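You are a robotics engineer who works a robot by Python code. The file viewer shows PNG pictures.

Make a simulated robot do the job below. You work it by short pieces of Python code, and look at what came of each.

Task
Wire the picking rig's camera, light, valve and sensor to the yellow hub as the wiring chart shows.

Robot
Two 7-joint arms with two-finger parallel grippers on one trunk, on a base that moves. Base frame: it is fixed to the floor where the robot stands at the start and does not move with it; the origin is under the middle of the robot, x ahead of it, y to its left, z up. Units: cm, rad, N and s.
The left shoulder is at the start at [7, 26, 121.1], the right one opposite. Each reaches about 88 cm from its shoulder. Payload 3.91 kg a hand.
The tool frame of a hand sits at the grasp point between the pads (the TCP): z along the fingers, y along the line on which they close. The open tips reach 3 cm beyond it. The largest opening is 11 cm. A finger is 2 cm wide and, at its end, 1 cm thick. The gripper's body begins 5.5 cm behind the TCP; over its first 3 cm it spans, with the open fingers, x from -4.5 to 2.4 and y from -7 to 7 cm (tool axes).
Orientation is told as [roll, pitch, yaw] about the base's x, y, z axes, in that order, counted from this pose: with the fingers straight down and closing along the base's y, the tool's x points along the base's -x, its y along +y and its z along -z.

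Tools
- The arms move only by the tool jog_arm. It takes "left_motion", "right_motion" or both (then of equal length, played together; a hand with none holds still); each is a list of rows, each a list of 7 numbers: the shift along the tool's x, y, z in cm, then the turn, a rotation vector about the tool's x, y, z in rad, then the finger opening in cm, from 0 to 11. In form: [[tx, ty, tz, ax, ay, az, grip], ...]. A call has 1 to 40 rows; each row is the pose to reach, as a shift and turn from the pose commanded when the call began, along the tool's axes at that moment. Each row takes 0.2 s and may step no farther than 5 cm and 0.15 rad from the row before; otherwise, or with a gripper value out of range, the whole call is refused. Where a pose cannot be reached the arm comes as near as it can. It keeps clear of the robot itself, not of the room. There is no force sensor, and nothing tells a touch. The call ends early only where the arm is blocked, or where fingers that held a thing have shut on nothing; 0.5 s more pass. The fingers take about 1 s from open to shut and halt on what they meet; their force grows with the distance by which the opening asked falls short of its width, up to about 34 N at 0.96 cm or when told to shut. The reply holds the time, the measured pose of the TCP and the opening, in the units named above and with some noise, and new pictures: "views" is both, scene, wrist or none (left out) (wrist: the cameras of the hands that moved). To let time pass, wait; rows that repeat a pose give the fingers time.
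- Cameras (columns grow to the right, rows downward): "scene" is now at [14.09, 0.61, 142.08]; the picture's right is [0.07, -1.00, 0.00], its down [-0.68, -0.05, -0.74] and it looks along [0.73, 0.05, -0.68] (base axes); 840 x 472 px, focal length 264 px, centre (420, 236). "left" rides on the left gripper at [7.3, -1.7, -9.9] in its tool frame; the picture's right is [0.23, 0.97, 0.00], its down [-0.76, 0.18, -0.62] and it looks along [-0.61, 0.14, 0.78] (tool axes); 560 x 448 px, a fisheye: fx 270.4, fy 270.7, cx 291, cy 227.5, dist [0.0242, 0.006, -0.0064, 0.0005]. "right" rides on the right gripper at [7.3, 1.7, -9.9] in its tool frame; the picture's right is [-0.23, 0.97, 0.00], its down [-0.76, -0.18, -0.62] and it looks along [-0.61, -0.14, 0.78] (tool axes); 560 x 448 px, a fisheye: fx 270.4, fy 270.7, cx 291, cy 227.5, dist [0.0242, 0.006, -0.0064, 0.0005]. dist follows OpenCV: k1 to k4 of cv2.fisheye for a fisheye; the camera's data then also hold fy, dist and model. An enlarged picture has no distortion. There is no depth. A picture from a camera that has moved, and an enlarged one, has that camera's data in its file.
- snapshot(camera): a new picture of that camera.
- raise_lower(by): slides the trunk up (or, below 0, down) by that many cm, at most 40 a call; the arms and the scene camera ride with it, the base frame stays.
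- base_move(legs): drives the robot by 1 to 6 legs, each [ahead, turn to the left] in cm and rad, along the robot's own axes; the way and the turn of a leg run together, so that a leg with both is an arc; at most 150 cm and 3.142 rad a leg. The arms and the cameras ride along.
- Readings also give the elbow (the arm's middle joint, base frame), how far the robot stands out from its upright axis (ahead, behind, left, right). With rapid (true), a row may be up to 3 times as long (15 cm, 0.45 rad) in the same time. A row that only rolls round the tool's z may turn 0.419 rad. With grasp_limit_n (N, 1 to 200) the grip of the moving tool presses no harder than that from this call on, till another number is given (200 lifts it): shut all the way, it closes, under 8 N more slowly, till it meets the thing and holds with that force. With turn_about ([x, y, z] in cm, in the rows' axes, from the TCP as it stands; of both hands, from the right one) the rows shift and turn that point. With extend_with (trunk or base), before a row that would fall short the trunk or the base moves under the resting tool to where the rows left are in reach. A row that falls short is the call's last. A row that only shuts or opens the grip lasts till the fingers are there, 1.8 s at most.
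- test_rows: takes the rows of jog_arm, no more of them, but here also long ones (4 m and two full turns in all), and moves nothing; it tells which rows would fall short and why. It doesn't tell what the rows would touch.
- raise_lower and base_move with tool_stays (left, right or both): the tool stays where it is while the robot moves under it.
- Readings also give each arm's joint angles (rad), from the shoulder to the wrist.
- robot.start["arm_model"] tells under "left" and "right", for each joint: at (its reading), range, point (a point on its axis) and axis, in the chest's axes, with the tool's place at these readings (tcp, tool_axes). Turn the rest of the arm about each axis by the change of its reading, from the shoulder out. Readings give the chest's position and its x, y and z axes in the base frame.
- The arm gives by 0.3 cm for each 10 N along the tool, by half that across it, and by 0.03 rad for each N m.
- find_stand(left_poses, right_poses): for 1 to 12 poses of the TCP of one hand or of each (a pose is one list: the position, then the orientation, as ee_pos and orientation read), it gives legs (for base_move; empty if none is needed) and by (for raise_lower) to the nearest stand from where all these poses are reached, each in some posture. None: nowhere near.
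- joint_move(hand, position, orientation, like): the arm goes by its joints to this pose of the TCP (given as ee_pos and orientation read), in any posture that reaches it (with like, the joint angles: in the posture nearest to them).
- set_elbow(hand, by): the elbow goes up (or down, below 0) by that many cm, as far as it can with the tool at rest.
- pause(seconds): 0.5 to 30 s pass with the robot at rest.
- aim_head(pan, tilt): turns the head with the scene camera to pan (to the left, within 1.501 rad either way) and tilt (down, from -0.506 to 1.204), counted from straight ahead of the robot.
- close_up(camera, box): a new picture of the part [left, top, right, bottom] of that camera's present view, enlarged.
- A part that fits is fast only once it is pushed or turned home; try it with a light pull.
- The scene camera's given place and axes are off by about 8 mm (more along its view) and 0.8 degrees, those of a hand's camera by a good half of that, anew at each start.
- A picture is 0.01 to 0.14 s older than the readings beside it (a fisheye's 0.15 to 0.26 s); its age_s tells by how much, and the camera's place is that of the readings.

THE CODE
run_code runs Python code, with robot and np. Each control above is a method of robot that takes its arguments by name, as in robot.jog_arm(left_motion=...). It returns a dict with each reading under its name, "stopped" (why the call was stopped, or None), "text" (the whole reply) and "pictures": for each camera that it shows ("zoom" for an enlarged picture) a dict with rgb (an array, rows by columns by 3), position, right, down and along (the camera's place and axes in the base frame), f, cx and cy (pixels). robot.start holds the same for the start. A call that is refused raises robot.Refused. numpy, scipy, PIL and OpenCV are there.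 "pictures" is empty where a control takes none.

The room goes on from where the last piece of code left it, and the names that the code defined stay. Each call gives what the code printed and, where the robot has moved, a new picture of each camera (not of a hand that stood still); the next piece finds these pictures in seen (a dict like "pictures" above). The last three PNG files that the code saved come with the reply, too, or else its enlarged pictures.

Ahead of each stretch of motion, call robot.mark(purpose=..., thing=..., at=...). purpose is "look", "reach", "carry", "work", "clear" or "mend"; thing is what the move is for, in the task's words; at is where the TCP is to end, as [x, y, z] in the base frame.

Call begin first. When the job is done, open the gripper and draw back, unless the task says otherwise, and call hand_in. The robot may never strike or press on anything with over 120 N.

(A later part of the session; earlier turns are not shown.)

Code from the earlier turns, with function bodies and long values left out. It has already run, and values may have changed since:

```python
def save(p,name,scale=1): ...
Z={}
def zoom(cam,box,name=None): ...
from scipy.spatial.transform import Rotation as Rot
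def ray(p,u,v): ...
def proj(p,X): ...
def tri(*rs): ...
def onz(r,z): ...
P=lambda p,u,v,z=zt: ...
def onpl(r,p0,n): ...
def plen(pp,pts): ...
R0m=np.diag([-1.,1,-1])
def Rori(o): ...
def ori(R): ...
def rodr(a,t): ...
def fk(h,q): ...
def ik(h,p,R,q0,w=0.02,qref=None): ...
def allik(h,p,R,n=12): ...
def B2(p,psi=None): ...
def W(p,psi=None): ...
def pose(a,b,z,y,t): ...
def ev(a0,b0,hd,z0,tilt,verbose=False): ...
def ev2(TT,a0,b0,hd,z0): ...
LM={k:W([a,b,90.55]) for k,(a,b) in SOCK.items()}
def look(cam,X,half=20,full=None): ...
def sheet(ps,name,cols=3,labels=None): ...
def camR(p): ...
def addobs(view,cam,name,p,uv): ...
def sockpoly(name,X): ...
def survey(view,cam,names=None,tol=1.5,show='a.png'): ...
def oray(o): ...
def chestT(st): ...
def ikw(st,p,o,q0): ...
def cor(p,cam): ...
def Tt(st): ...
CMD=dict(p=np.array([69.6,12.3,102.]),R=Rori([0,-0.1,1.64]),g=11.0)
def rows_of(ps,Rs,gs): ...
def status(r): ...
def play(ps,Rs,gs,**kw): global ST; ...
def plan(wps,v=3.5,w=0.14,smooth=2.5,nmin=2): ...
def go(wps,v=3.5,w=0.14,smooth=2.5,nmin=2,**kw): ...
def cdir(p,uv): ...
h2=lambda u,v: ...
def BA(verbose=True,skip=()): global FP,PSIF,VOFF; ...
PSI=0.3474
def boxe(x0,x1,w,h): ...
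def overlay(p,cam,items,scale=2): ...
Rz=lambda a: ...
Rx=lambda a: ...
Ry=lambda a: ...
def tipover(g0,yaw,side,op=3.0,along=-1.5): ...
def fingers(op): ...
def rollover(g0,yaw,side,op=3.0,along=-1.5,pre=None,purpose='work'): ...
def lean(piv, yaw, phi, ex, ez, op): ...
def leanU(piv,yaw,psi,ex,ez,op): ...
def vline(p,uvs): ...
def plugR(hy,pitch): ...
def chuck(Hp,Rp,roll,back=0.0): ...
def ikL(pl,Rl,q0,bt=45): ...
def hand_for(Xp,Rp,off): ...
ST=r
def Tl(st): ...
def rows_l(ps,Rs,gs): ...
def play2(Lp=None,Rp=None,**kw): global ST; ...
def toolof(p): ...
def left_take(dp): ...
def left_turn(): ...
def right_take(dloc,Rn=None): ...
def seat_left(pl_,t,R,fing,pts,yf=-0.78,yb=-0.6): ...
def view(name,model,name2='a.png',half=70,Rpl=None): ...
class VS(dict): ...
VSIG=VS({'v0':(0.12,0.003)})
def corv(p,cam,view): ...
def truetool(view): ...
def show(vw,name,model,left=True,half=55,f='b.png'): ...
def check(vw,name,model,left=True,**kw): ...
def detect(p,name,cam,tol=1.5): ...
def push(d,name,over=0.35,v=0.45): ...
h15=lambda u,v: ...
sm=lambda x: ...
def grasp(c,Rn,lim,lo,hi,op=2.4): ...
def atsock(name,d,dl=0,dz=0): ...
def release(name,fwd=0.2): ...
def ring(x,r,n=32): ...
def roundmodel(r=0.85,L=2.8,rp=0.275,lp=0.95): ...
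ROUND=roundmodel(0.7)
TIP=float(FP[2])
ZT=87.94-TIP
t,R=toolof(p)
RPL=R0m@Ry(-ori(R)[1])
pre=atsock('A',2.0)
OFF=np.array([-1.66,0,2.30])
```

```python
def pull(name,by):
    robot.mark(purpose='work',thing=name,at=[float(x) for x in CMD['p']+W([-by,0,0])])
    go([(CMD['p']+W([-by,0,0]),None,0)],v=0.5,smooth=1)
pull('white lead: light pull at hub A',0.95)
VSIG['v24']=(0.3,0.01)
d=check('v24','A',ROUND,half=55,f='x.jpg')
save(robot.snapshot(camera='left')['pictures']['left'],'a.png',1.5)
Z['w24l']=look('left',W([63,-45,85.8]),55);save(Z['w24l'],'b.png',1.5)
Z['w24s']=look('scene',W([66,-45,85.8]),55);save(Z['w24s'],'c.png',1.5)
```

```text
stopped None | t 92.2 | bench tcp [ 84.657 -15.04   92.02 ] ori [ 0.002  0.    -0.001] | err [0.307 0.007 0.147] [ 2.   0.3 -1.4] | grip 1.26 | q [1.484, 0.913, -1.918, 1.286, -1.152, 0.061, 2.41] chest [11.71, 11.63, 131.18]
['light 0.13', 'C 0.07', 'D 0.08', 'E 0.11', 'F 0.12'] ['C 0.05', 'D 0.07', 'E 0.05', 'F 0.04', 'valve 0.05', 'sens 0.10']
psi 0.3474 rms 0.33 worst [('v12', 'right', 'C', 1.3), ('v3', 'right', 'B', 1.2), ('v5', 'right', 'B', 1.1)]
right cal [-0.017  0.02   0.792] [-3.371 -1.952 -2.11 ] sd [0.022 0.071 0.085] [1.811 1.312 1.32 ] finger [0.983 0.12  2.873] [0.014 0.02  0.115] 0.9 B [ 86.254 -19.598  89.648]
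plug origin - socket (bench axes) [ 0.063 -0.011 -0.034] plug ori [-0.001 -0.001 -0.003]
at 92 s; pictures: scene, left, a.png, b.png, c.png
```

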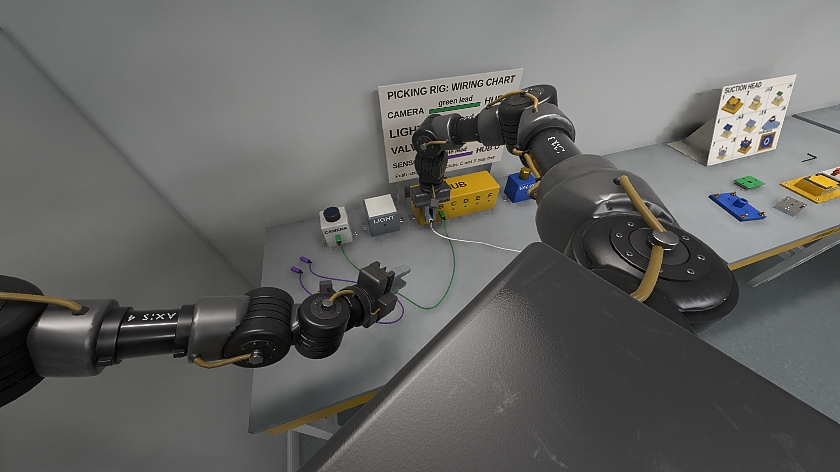

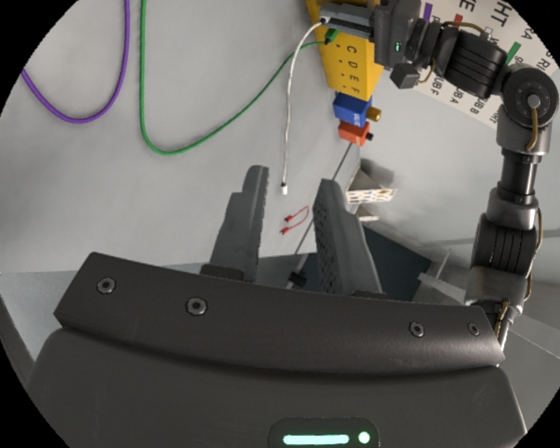

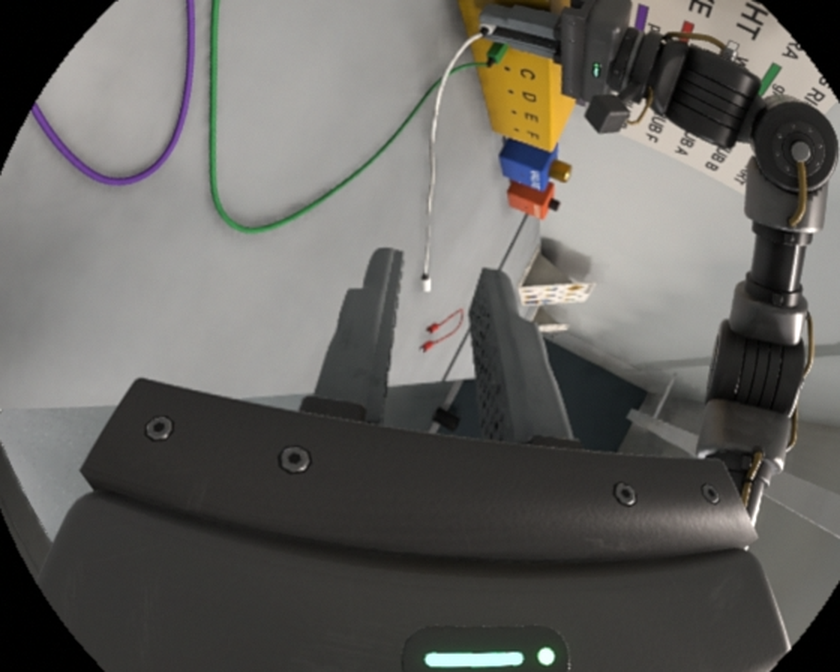

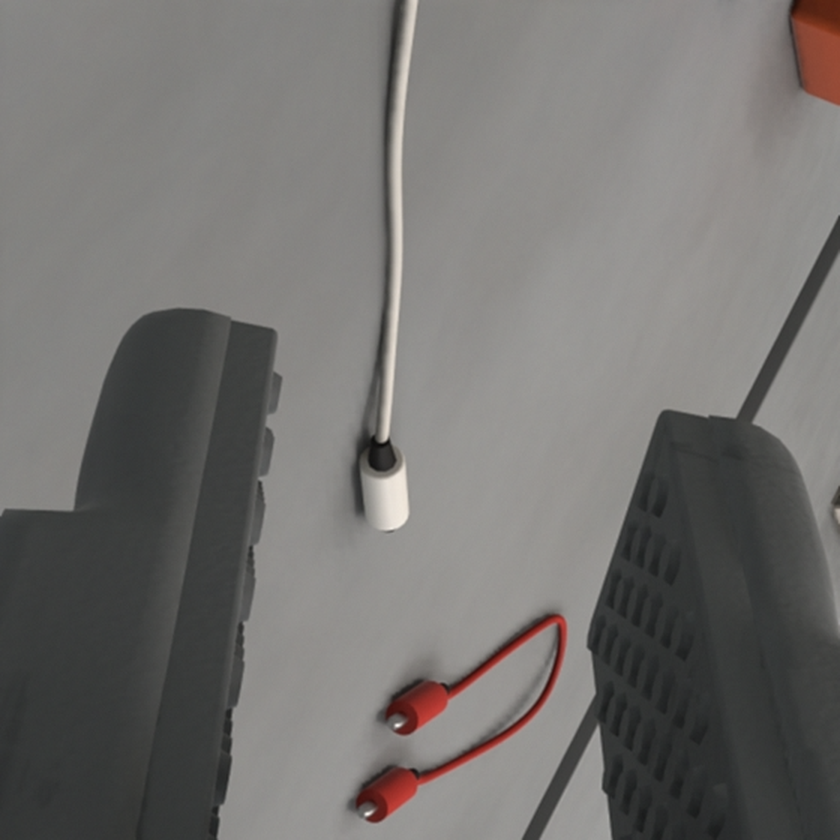

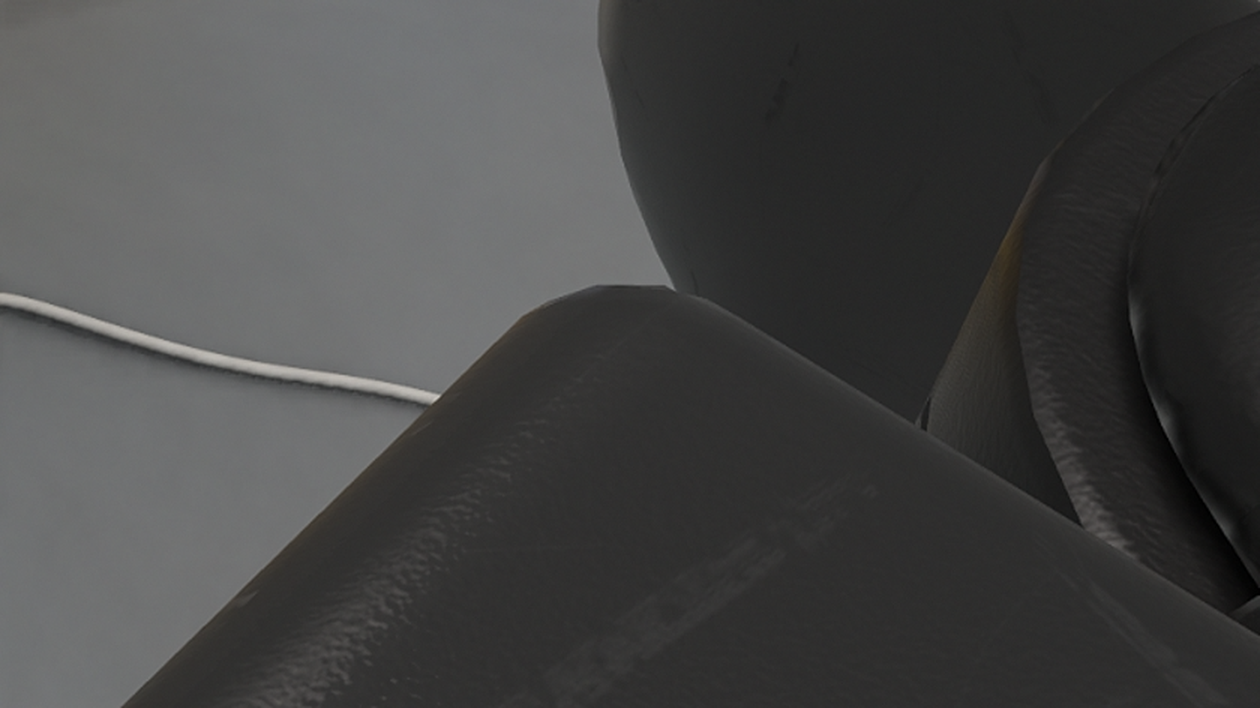

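```python
pl_=corv(Z['w24l'],'left','v24')
a=onz(ray(pl_,*h15(387,510)),ZT+0.7);b=onz(ray(pl_,*h15(382,443)),ZT+0.7);ya=np.arctan2(*(a-b)[[1,0]])%(2*np.pi);print(B2(a),B2(b),ya-PSI,np.linalg.norm(a-b))
w1=a;Rq=Rz(ya);c=w1+Rq@[-1.6,0,0];c[2]=ZT+TIP+0.25
p0=release('white lead at hub A',0.2)
def yawR(y,tilt=0): return Rori([0,-tilt,PSI+y])
def go_roll(wps,v=3.0,w=0.26,smooth=2.5):
    try: return go(wps,v=v,w=w,smooth=smooth)
    except robot.Refused as ex:
        print('refused:',ex);return go(wps,v=v,w=0.145,smooth=smooth)
yb=ya-PSI
robot.mark(purpose='reach',thing='white lead: its second plug',at=[float(x) for x in c])
go_roll([(p0+W([-0.6,0,3.4]),None,3.0),(W([76,-22,97]),yawR(1.2),3.0),(W([68,-35,96]),yawR(2.8),3.0),(c+W([0.5,1,5.5]),yawR(yb),3.0),(c+[0,0,2.8],yawR(yb),3.0)],smooth=2)
print(survey('v25','right',tol=0.7,show=None),survey('v25','left',tol=1.2,show=None));BA(False)
def aim(Xp,Rp,vw=None,half=55):
    p=look('right',Xp+Rp@[-1.2,0,0],half)
    p=corv(p,'right',vw) if (vw,'right') in VOFF else cor(p,'right');Z['aim']=p
    sheet([overlay(p,'right',[(ROUND,Xp,Rp,(255,255,0))],2)],'a.png')
aim(w1,Rq,'v25')
```

```text
[ 60.3   -45.883  85.762] [ 61.883 -42.707  85.762] 4.249819832999778 3.549018360731754
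stopped None | t 93.2 | bench tcp [ 84.663 -15.17   91.89 ] ori [ 0.002  0.    -0.002] | err [ 0.113 -0.123  0.017] [ 2.   0.3 -2.4] | grip 2.95 | q [1.48, 0.911, -1.918, 1.281, -1.15, 0.063, 2.407] chest [11.41, 11.65, 131.12]
refused: row 3 steps farther than a row can; nothing moved
stopped None | t 100.6 | bench tcp [ 60.982 -44.415  90.92 ] ori [-0.003 -0.002 -2.031] | err [-0.032  0.036 -0.07 ] [-0.5  3.6  2. ] | grip 2.95 | q [1.616, 1.838, -2.129, 1.763, -1.068, -0.105, -2.335] chest [11.42, 11.65, 131.13]
[] ['C 0.02', 'D 0.05', 'E 0.02', 'F 0.06', 'valve 0.12', 'sens 0.07']
psi 0.3474 rms 0.33 worst [('v12', 'right', 'C', 1.3), ('v3', 'right', 'B', 1.2), ('v5', 'right', 'B', 1.1)]
right cal [-0.017  0.019  0.792] [-3.379 -1.961 -2.1  ] sd [0.022 0.071 0.085] [1.811 1.311 1.32 ] finger [0.983 0.12  2.873] [0.014 0.02  0.115] 0.9 B [ 86.253 -19.598  89.647]
at 101 s; pictures: scene, right, a.png
```

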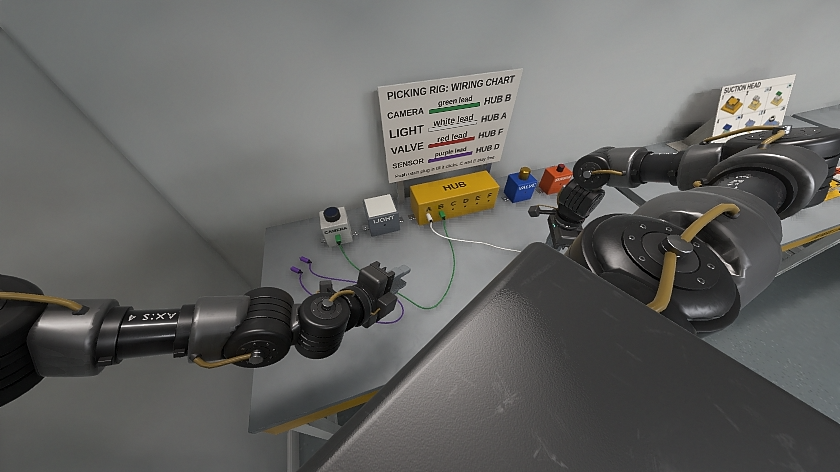

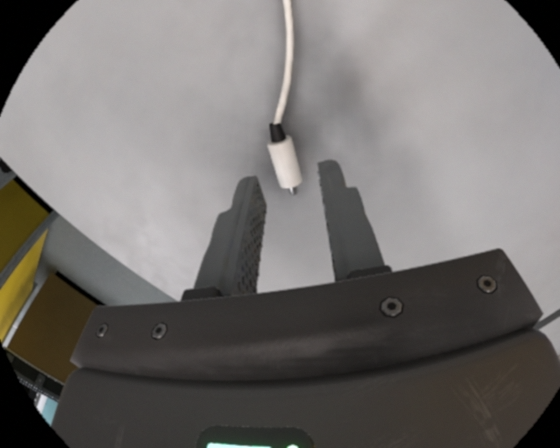

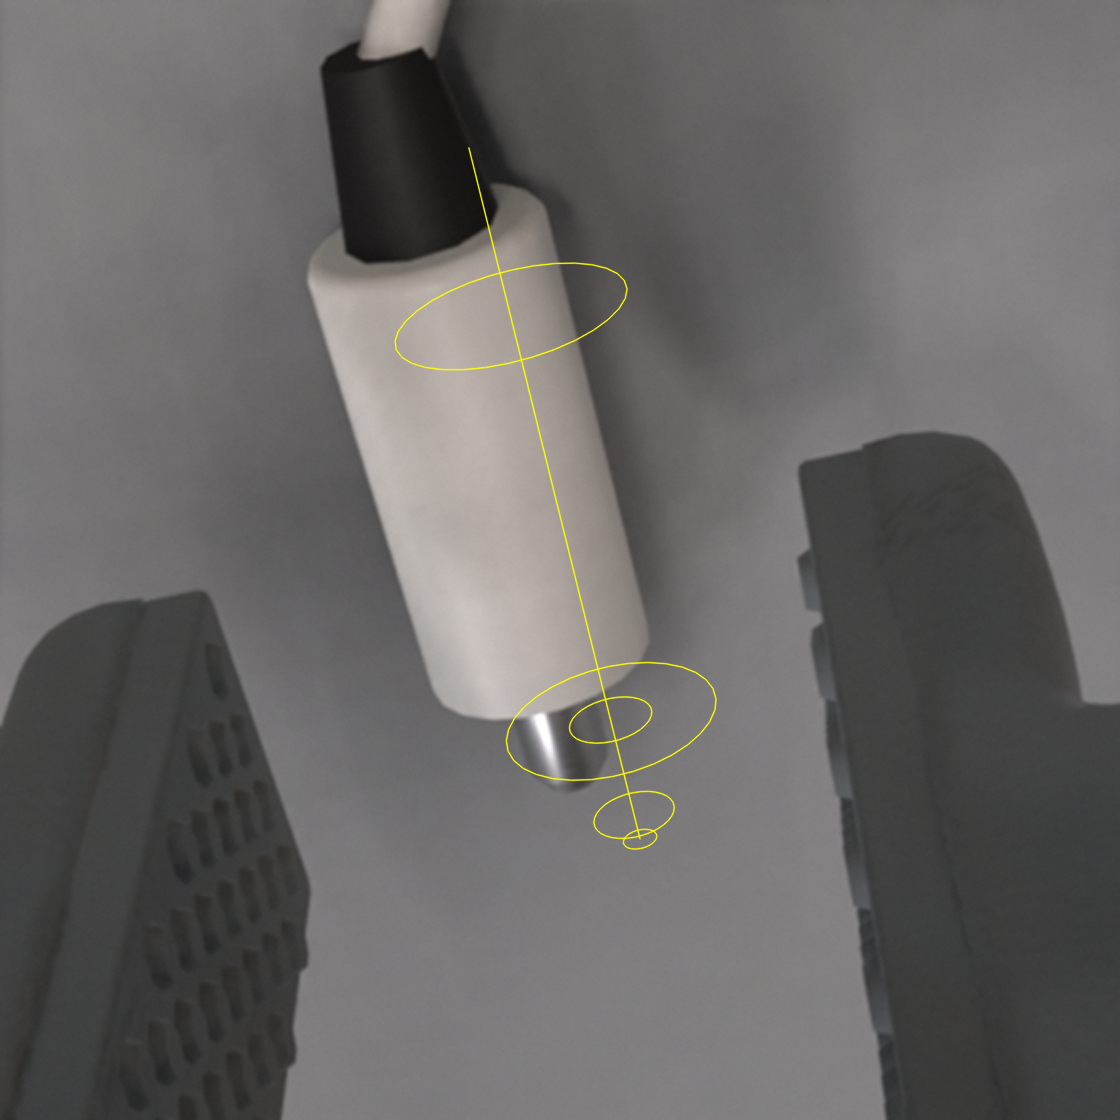

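```python
def refit(front,rear):
    p=Z['aim'];a=onz(ray(p,*h2(*front)),ZT+0.7);b=onz(ray(p,*h2(*rear)),ZT+0.7);y=np.arctan2(*(a-b)[[1,0]])
    print('plug',B2(a),'yaw',y-PSI,'len',np.linalg.norm(a-b));return a,Rz(y)
def pick(Xp,Rp,tilt=0.0,h=0.2):
    global OFF,RPL
    Rh=Rp@Ry(-tilt)@R0m
    c=Xp+Rp@[-1.6,0,0]-Rh@[0,0,2.3];c[2]+=ZT+h-(c+Rh@[0.98,0,TIP])[2]
    grasp(c,Rh,200,0.9,1.5)
    p=look('right',Xp+Rp@[-1,0,0],55);t,R=toolof(p);OFF=(R.T@(Xp-t))*[1,0,1];RPL=R0m@Ry(-ori(R)[1]);print('OFF',OFF,'tilt',-ori(R)[1]);Z['held']=p
    sheet([overlay(p,'right',[(ROUND,t+R@OFF,R@RPL,(255,255,0))],2)],'a.png')
w1,Rq=refit((541,659),(428,240))
pick(w1,Rq)
```

```text
plug [ 60.235 -45.254  85.762] yaw -2.0272291280594765 len 2.802842117404827
stopped None | t 102.4 | bench tcp [ 60.873 -43.982  88.07 ] ori [-0.005  0.    -2.024] | err [-0.067 -0.164 -0.07 ] [2.2 4.5 2.8] | grip 1.25 | q [1.592, 1.78, -2.246, 1.735, -0.925, -0.101, -2.323] chest [11.44, 11.65, 131.13]
OFF [-1.558  0.     2.378] tilt 0.00025314850601776406
at 102 s; pictures: scene, right, a.png
```

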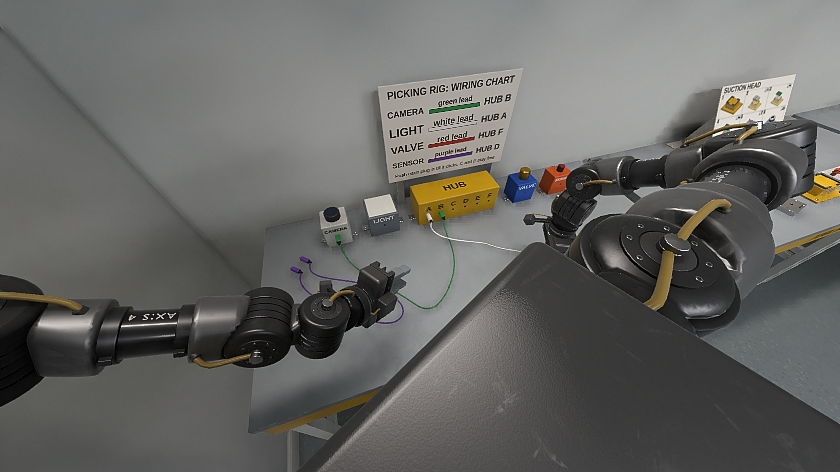

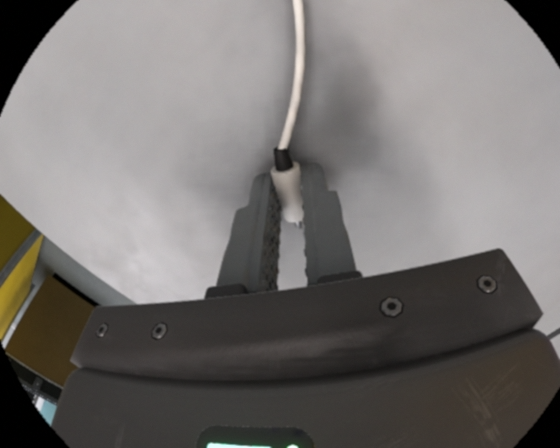

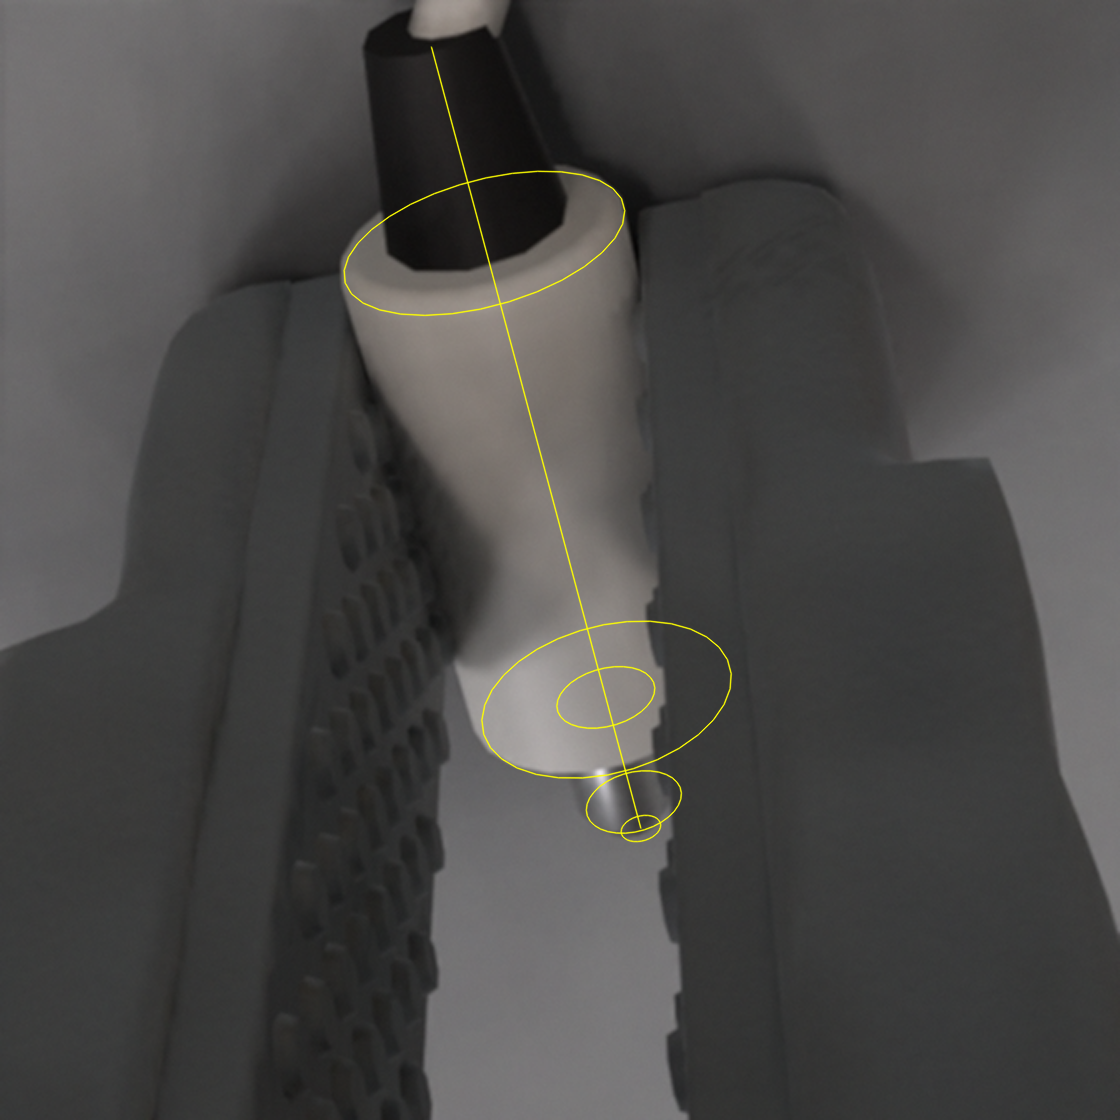

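```python
OFF=np.array([-1.49,0,2.31])
pre=atsock('light',1.7)
robot.mark(purpose='carry',thing='white lead: plug to the light',at=[float(x) for x in atsock('light',0)[0]])
wp=[(CMD['p']+W([0.8,2.5,4.5]),yawR(4.0),0),(W([64,-32,97]),yawR(2.9),0),(W([68,-17,98]),yawR(1.5),0),(W([74,-4,96]),yawR(0.45),0),(W([79.5,-0.4,92.6]),yawR(0),0),pre]
pln=plan(wp,v=3,w=0.147,smooth=2.5);print(len(pln[0]))
r=robot.test_rows(right_motion=rows_of(*pln));print(r['text']);assert r['text'].startswith('every')
play(*pln)
d=check('v26','light',ROUND,half=50,left=False)
t,R=truetool('v26')
sheet([overlay(look('scene',LM['light']+W([-2,0,0]),25),'scene',[(ROUND,t+R@OFF,R@RPL,(255,255,0))],1.5)],'c.png')
```

```text
33
right hand would fall short: row 23, 24, 25, 26, 27, 28, 29, 30, 31, 32, 33 (row 23: joint 2, 7 at its end (1 is at the shoulder); short by 0.3 cm and 1.257 rad; another posture of the arm reaches the last pose; with extend_with the robot looks for a place from which the rows are in reach)
Traceback (most recent call last):
  File "code58", line 7, in <module>
    r=robot.test_rows(right_motion=rows_of(*pln));print(r['text']);assert r['text'].startswith('every')
                                                                          ~~~~~~~~~~~~~~~~~~~~^^^^^^^^^
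AssertionError
at 102 s; pictures: scene
```

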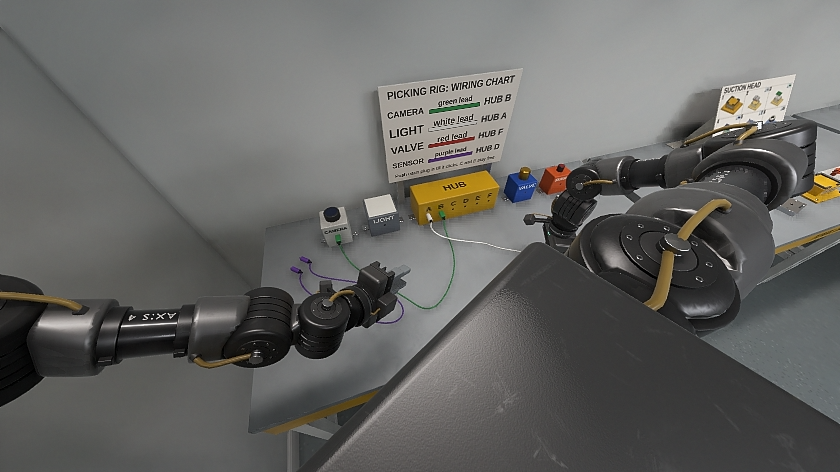

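```python
def rows_of(ps,Rs,gs):
    out=[];prev=np.zeros(3)
    for p,R_,g in zip(ps,Rs,gs):
        v=Rot.from_matrix(CMD['R'].T@R_).as_rotvec();a=np.linalg.norm(v)
        if a>1e-6:
            v2=v*(a-2*np.pi)/a
            if np.linalg.norm(v2-prev)<np.linalg.norm(v-prev): v=v2
        prev=v;out.append([float(x) for x in np.r_[CMD['R'].T@(p-CMD['p']),v,g]])
    return out
r=robot.test_rows(right_motion=rows_of(*pln));print(r['text']);assert r['text'].startswith('every')
play(*pln)
d=check('v26','light',ROUND,half=50,left=False)
t,R=truetool('v26')
sheet([overlay(look('scene',LM['light']+W([-2,0,0]),25),'scene',[(ROUND,t+R@OFF,R@RPL,(255,255,0))],1.5)],'c.png')
```

```text
every row is in reach
stopped None | t 109.4 | bench tcp [83.141 -0.399 91.98 ] ori [ 0.004 -0.002  0.001] | err [ 0.087 -0.058  0.016] [ 4.  -1.7  0.6] | grip 1.25 | q [1.477, 0.634, -1.883, 1.264, -1.19, 0.035, 2.66] chest [11.51, 11.63, 131.08]
['C 0.10', 'D 0.11', 'E 0.07'] None
psi 0.3471 rms 0.33 worst [('v12', 'right', 'C', 1.3), ('v3', 'right', 'B', 1.2), ('v5', 'right', 'B', 1.1)]
right cal [-0.013  0.013  0.797] [-3.497 -2.346 -1.957] sd [0.022 0.071 0.085] [1.8   1.289 1.31 ] finger [0.984 0.12  2.88 ] [0.014 0.02  0.115] 0.96 B [ 86.265 -19.601  89.644]
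plug origin - socket (bench axes) [-1.673 -0.077 -0.029] plug ori [ 0.002 -0.002 -0.002]
at 109 s; pictures: scene, right, b.png, c.png
```

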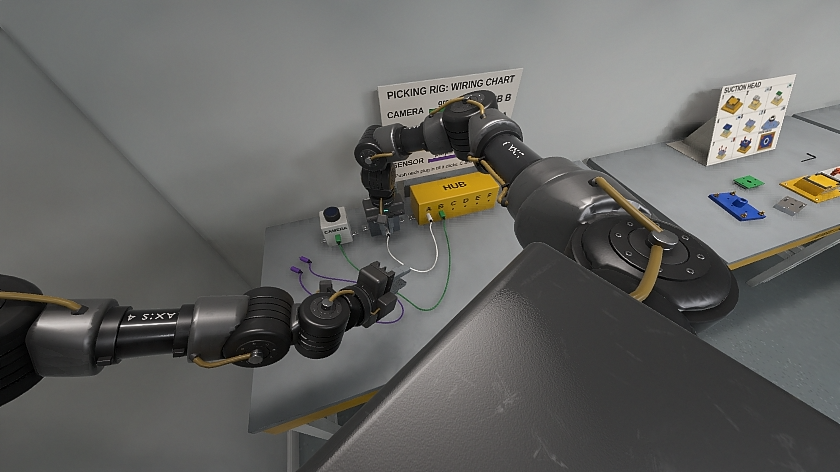

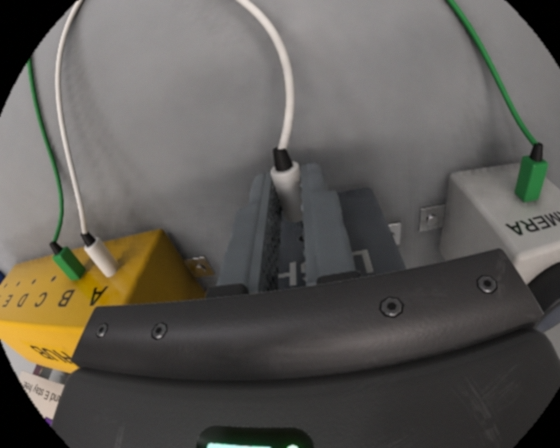

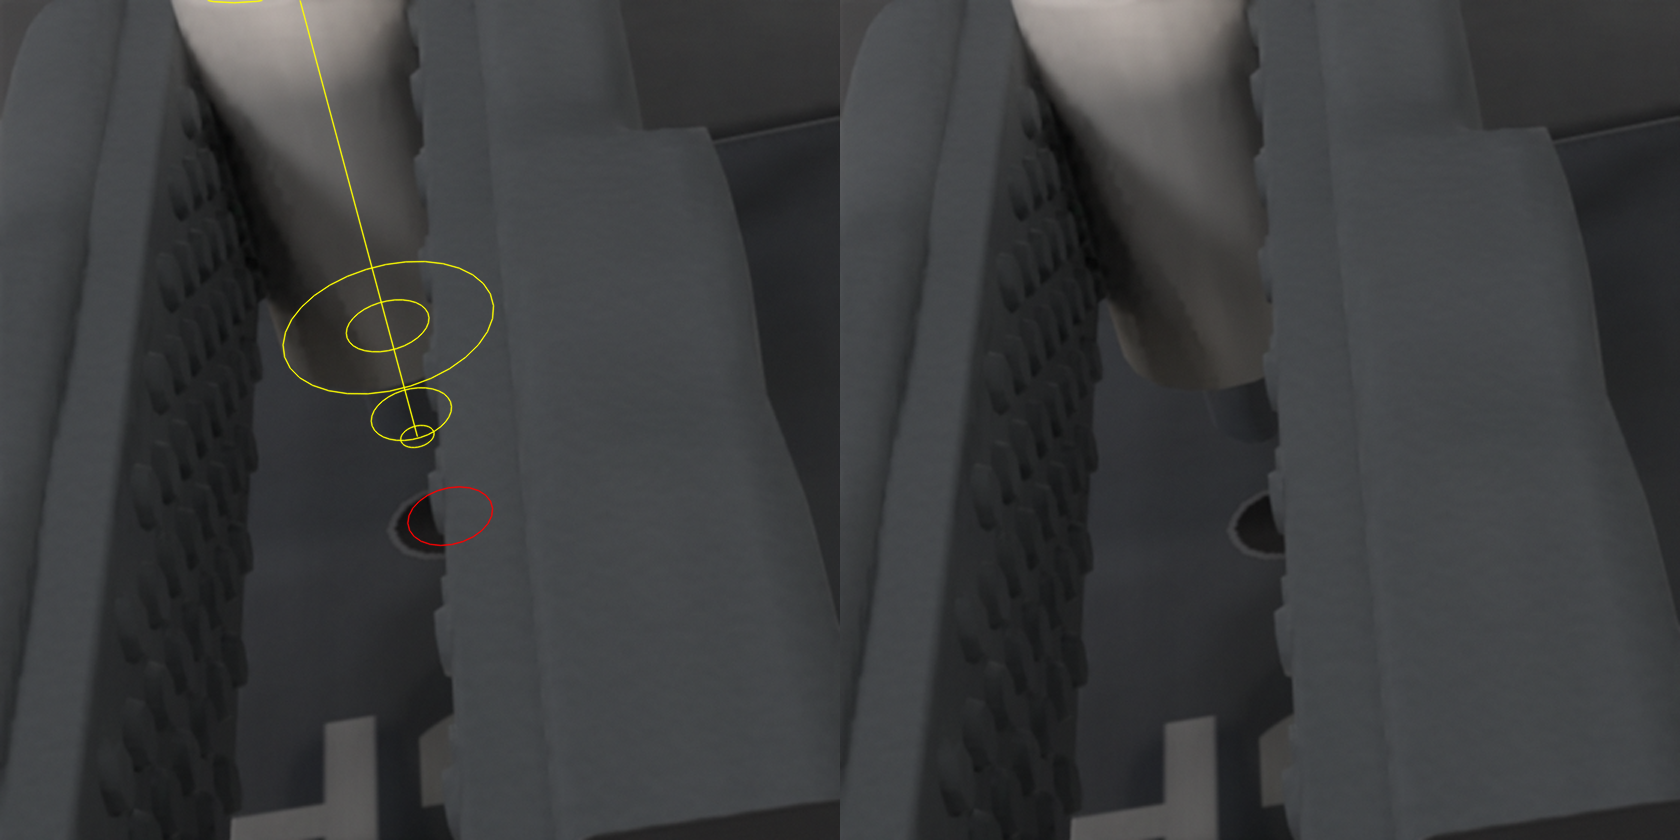

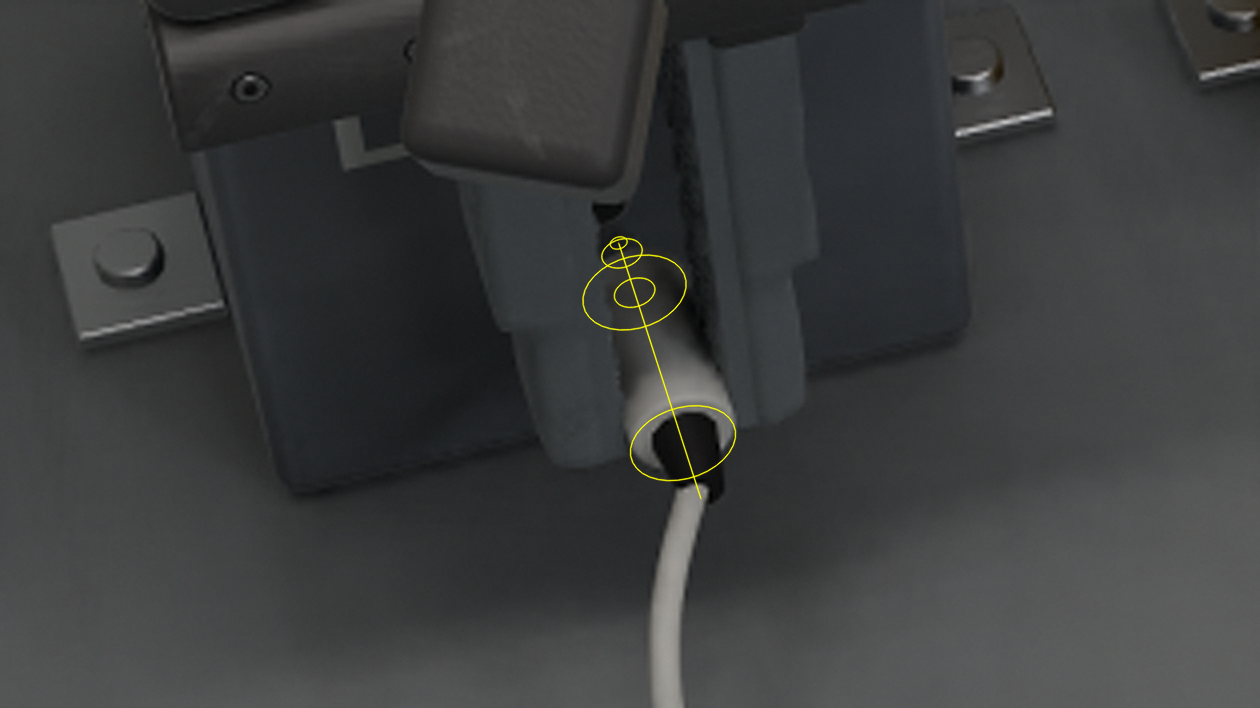

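```python
def feed(d,vw,sock,name,left=False):
    p0=CMD['p']+W([0,-d[1],-d[2]]);tg=p0+W([-d[0]-0.45,0,0])
    robot.mark(purpose='work',thing=name,at=[float(x) for x in tg+W([0.5,0,0])])
    go([(p0+W([0.2,0,0]),None,0),(tg,None,0)],v=0.45,smooth=1.5)
    VSIG[vw]=(0.1,0.004);d=check(vw,sock,ROUND,half=50,left=left,f='a.png')
    assert d[0]>-0.62,'pin is held up'
    go([(CMD['p']+W([0.45+0.85,0,0]),None,0)],v=0.4,smooth=1.5)
    VSIG[vw+'p']=(0.2,0.008);return check(vw+'p',sock,ROUND,half=55,left=left)
d=feed(np.array([-1.72,-0.02,-0.06]),'v27','light','white lead: push its plug into the light')
```

```text
stopped None | t 110.6 | bench tcp [84.105 -0.408 91.93 ] ori [0.004 0.002 0.001] | err [-0.219 -0.087 -0.094] [4.  2.3 0.6] | grip 1.25 | q [1.475, 0.609, -1.89, 1.192, -1.192, 0.065, 2.616] chest [11.46, 11.63, 131.08]
['C 0.12', 'D 0.09', 'E 0.09'] None
psi 0.3471 rms 0.33 worst [('v12', 'right', 'C', 1.3), ('v3', 'right', 'B', 1.2), ('v5', 'right', 'B', 1.1)]
right cal [-0.011  0.012  0.797] [-3.531 -2.474 -1.933] sd [0.022 0.071 0.085] [1.794 1.273 1.304] finger [0.984 0.12  2.881] [0.014 0.02  0.115] 0.97 B [ 86.265 -19.602  89.645]
plug origin - socket (bench axes) [-0.631 -0.054 -0.064] plug ori [0.002 0.001 0.001]
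Traceback (most recent call last):
  File "code60", line 10, in <module>
    d=feed(np.array([-1.72,-0.02,-0.06]),'v27','light','white lead: push its plug into the light')
  File "code60", line 7, in feed
    assert d[0]>-0.62,'pin is held up'
           ^^^^^^^^^^
AssertionError: pin is held up
at 111 s; pictures: scene, right, a.png
```

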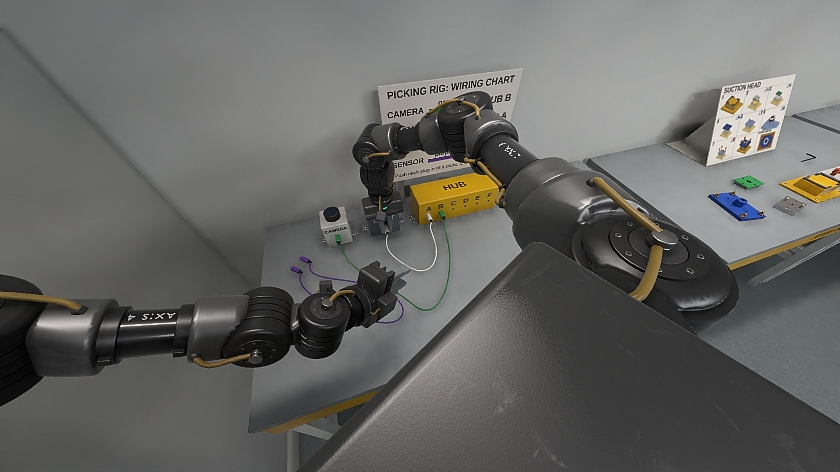

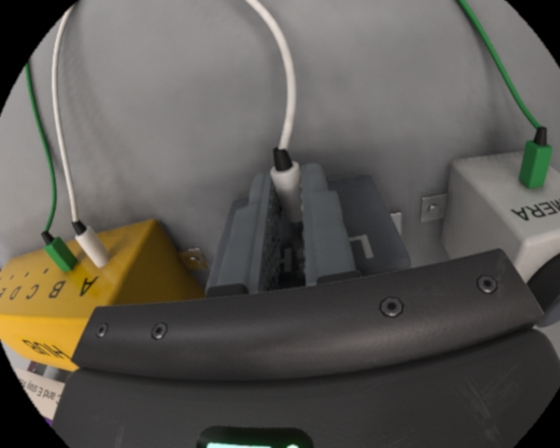

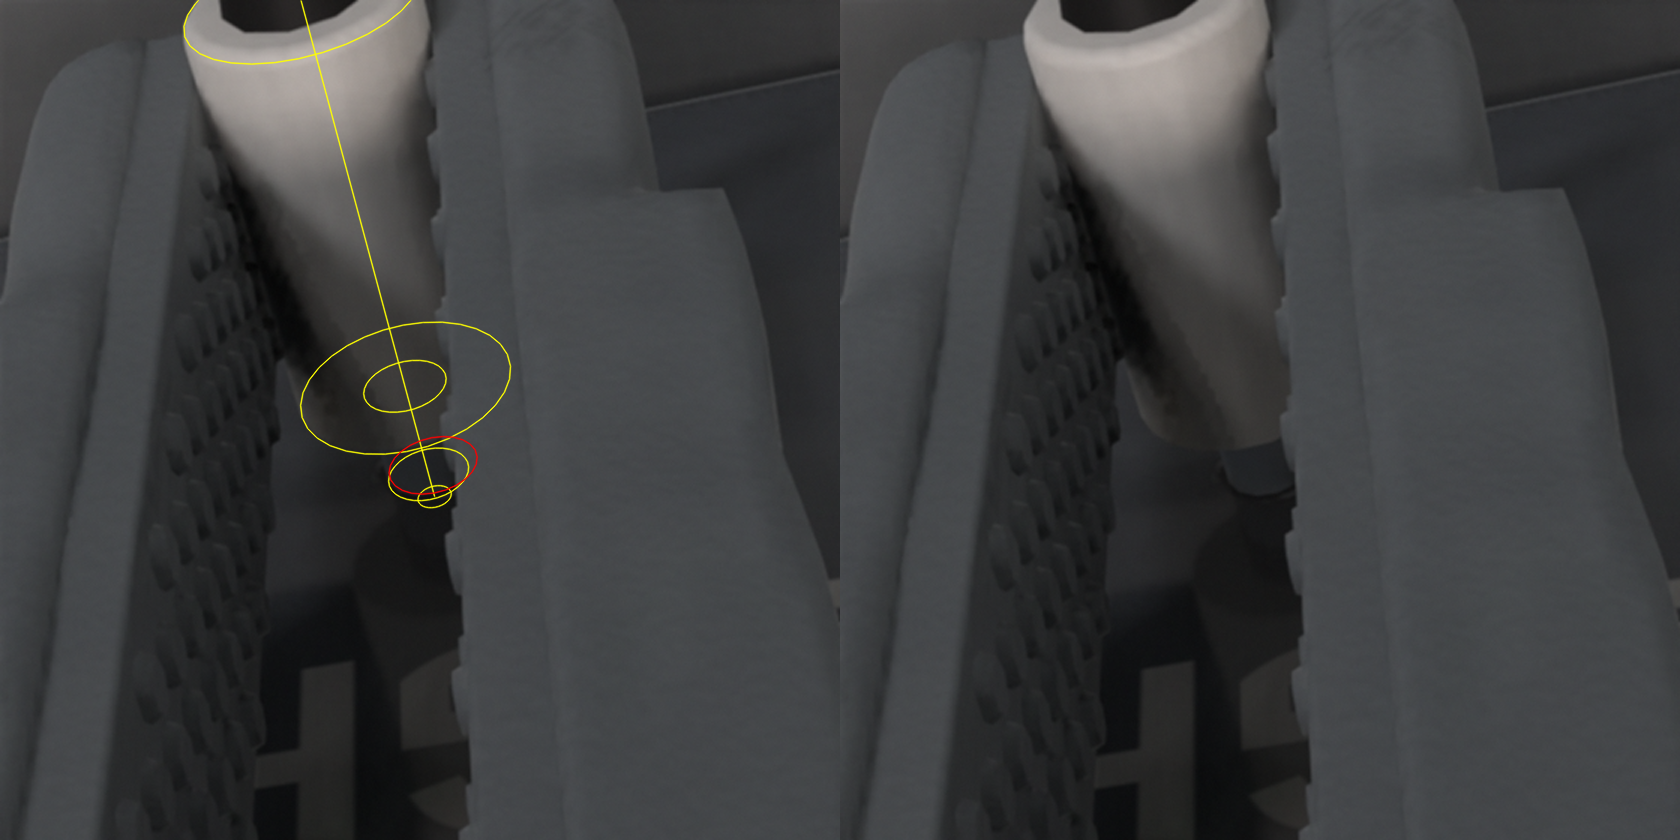

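```python
go([(CMD['p']+W([0.45+0.85,0,0]),None,0)],v=0.4,smooth=1.5)
VSIG['v28']=(0.2,0.008);d=check('v28','light',ROUND,half=55,left=False)
```

```text
stopped None | t 111.8 | bench tcp [84.836 -0.269 91.86 ] ori [0.003 0.013 0.004] | err [-0.788  0.052 -0.164] [ 3.  13.3  3.6] | grip 1.25 | q [1.473, 0.585, -1.899, 1.115, -1.196, 0.103, 2.571] chest [11.35, 11.5, 131.04]
['C 0.11', 'D 0.11', 'E 0.15'] None
psi 0.3471 rms 0.33 worst [('v12', 'right', 'C', 1.3), ('v3', 'right', 'B', 1.2), ('v5', 'right', 'B', 1.1)]
right cal [-0.011  0.013  0.797] [-3.523 -2.464 -1.94 ] sd [0.022 0.071 0.085] [1.792 1.269 1.302] finger [0.984 0.12  2.88 ] [0.014 0.02  0.115] 0.97 B [ 86.264 -19.602  89.647]
plug origin - socket (bench axes) [ 0.104  0.022 -0.02 ] plug ori [0.002 0.012 0.003]
at 112 s; pictures: scene, right, b.png
```

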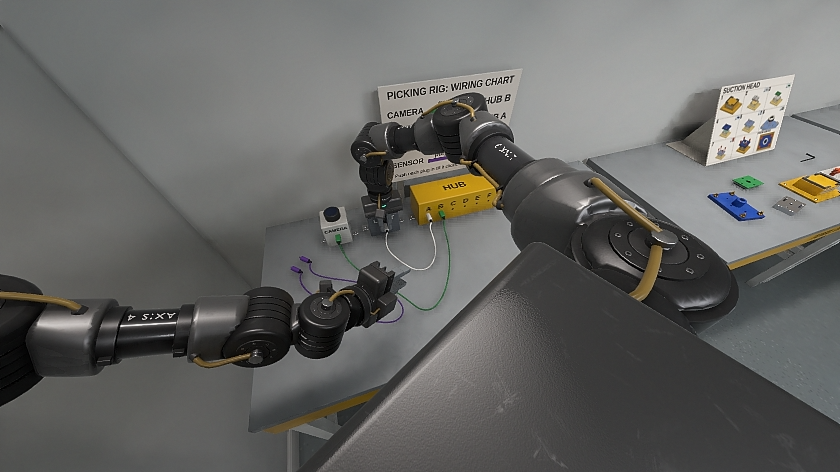

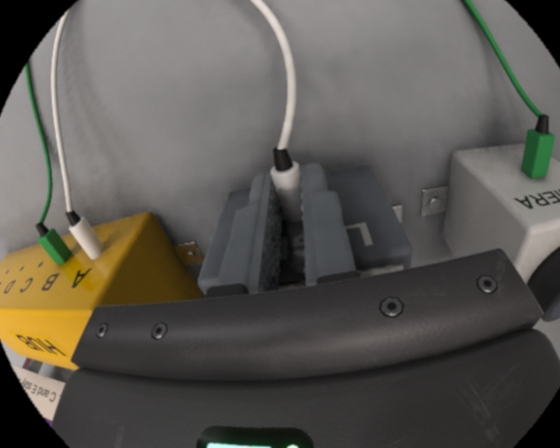

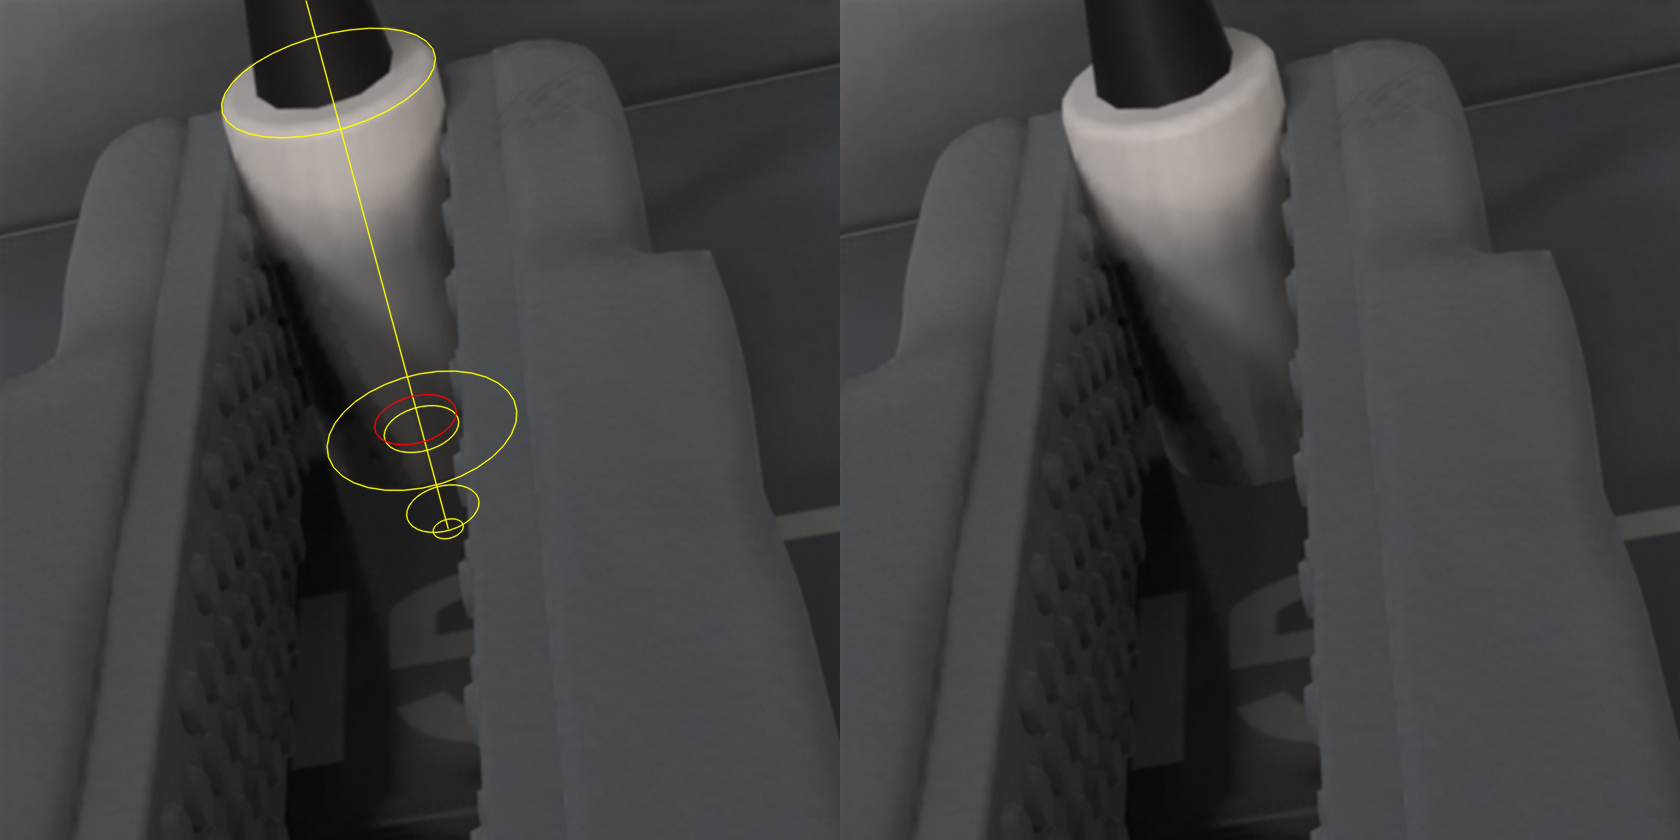

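```python
pull('white lead: light pull at the light',1.05)
VSIG['v29']=(0.2,0.008);d2=check('v29','light',ROUND,half=55,left=False)
assert d2[0]>d[0]-0.07
p0=release('white lead at the light',0.2)
r1=W([54.3,-57.5,ZT+0.7]);Rq=Rz(PSI+2.035);c=r1+Rq@[-1.6,0,0];c[2]=ZT+TIP+0.2
robot.mark(purpose='reach',thing='red lead',at=[float(x) for x in c])
go([(p0+W([-0.6,0,3.4]),None,3.0),(W([78,-9,99]),yawR(0.6),3.0),(W([60.2,-34.7,100]),yawR(2.035+0.44),3.0)],v=3.5,w=0.147,smooth=2)
print(survey('v30','right',tol=0.7,show=None),survey('v30','scene',tol=0.7,show=None))
Z['ch1']=look('scene',W([80,-3,88]),85);save(Z['ch1'],'a.png',2)
q=np.array([2.6,0.1,-2.3,2.2,-0.75,0.6,1.6]);pp,RR,pts_=fk('left',q);c_,Rc=chestT(ST);tg=[float(x) for x in c_+Rc@pp];print(pp,B2(tg),B2(c_+Rc@pts_[3]))
robot.mark(purpose='clear',thing='left hand, from over the leads',at=tg)
r=robot.joint_move(hand='left',position=tg,orientation=[float(x) for x in ori(Rc@RR)],like=[float(x) for x in q]);print(r['stopped'],B2(r['left_elbow']),r['left_joint angles']);ST=r
assert r['stopped'] is None
```

```text
stopped None | t 113.0 | bench tcp [84.783 -0.271 91.82 ] ori [ 0.003 -0.011 -0.   ] | err [ 0.209  0.05  -0.204] [  3.  -10.7  -0.4] | grip 1.25 | q [1.475, 0.607, -1.885, 1.176, -1.189, 0.058, 2.606] chest [11.65, 11.69, 131.02]
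['C 0.14', 'D 0.14', 'E 0.16'] None
psi 0.3471 rms 0.33 worst [('v12', 'right', 'C', 1.3), ('v3', 'right', 'B', 1.2), ('v5', 'right', 'B', 1.1)]
right cal [-0.011  0.013  0.797] [-3.54  -2.499 -1.95 ] sd [0.022 0.071 0.085] [1.791 1.265 1.301] finger [0.984 0.12  2.88 ] [0.014 0.02  0.115] 0.97 B [ 86.262 -19.602  89.648]
plug origin - socket (bench axes) [ 0.121  0.017 -0.053] plug ori [ 0.002 -0.01  -0.   ]
stopped None | t 113.7 | bench tcp [84.795 -0.296 91.98 ] ori [-0.001  0.    -0.   ] | err [ 0.021  0.025 -0.044] [-1.   0.3 -0.4] | grip 2.97 | q [1.475, 0.595, -1.89, 1.154, -1.199, 0.073, 2.597] chest [11.62, 11.48, 131.02]
stopped None | t 118.1 | bench tcp [ 60.098 -34.725  99.94 ] ori [ 0.    -0.004  2.477] | err [-0.102 -0.025 -0.06 ] [2.5 3.1 1.6] | grip 2.97 | q [1.593, 1.812, -1.768, 2.176, -1.428, -0.099, -0.103] chest [11.57, 11.49, 131.01]
['C 0.06'] ['C 0.10', 'D 0.09', 'E 0.10', 'F 0.14', 'valve 0.06']
[39.737 14.215 -9.019] [ 44.619  36.723 121.99 ] [ 28.582  43.816 162.42 ]
None [ 29.04   45.278 161.69 ] [2.566, 0.129, -2.244, 2.203, -0.815, 0.59, 1.604]
at 121 s; pictures: scene, right, left, b.png, a.png
```

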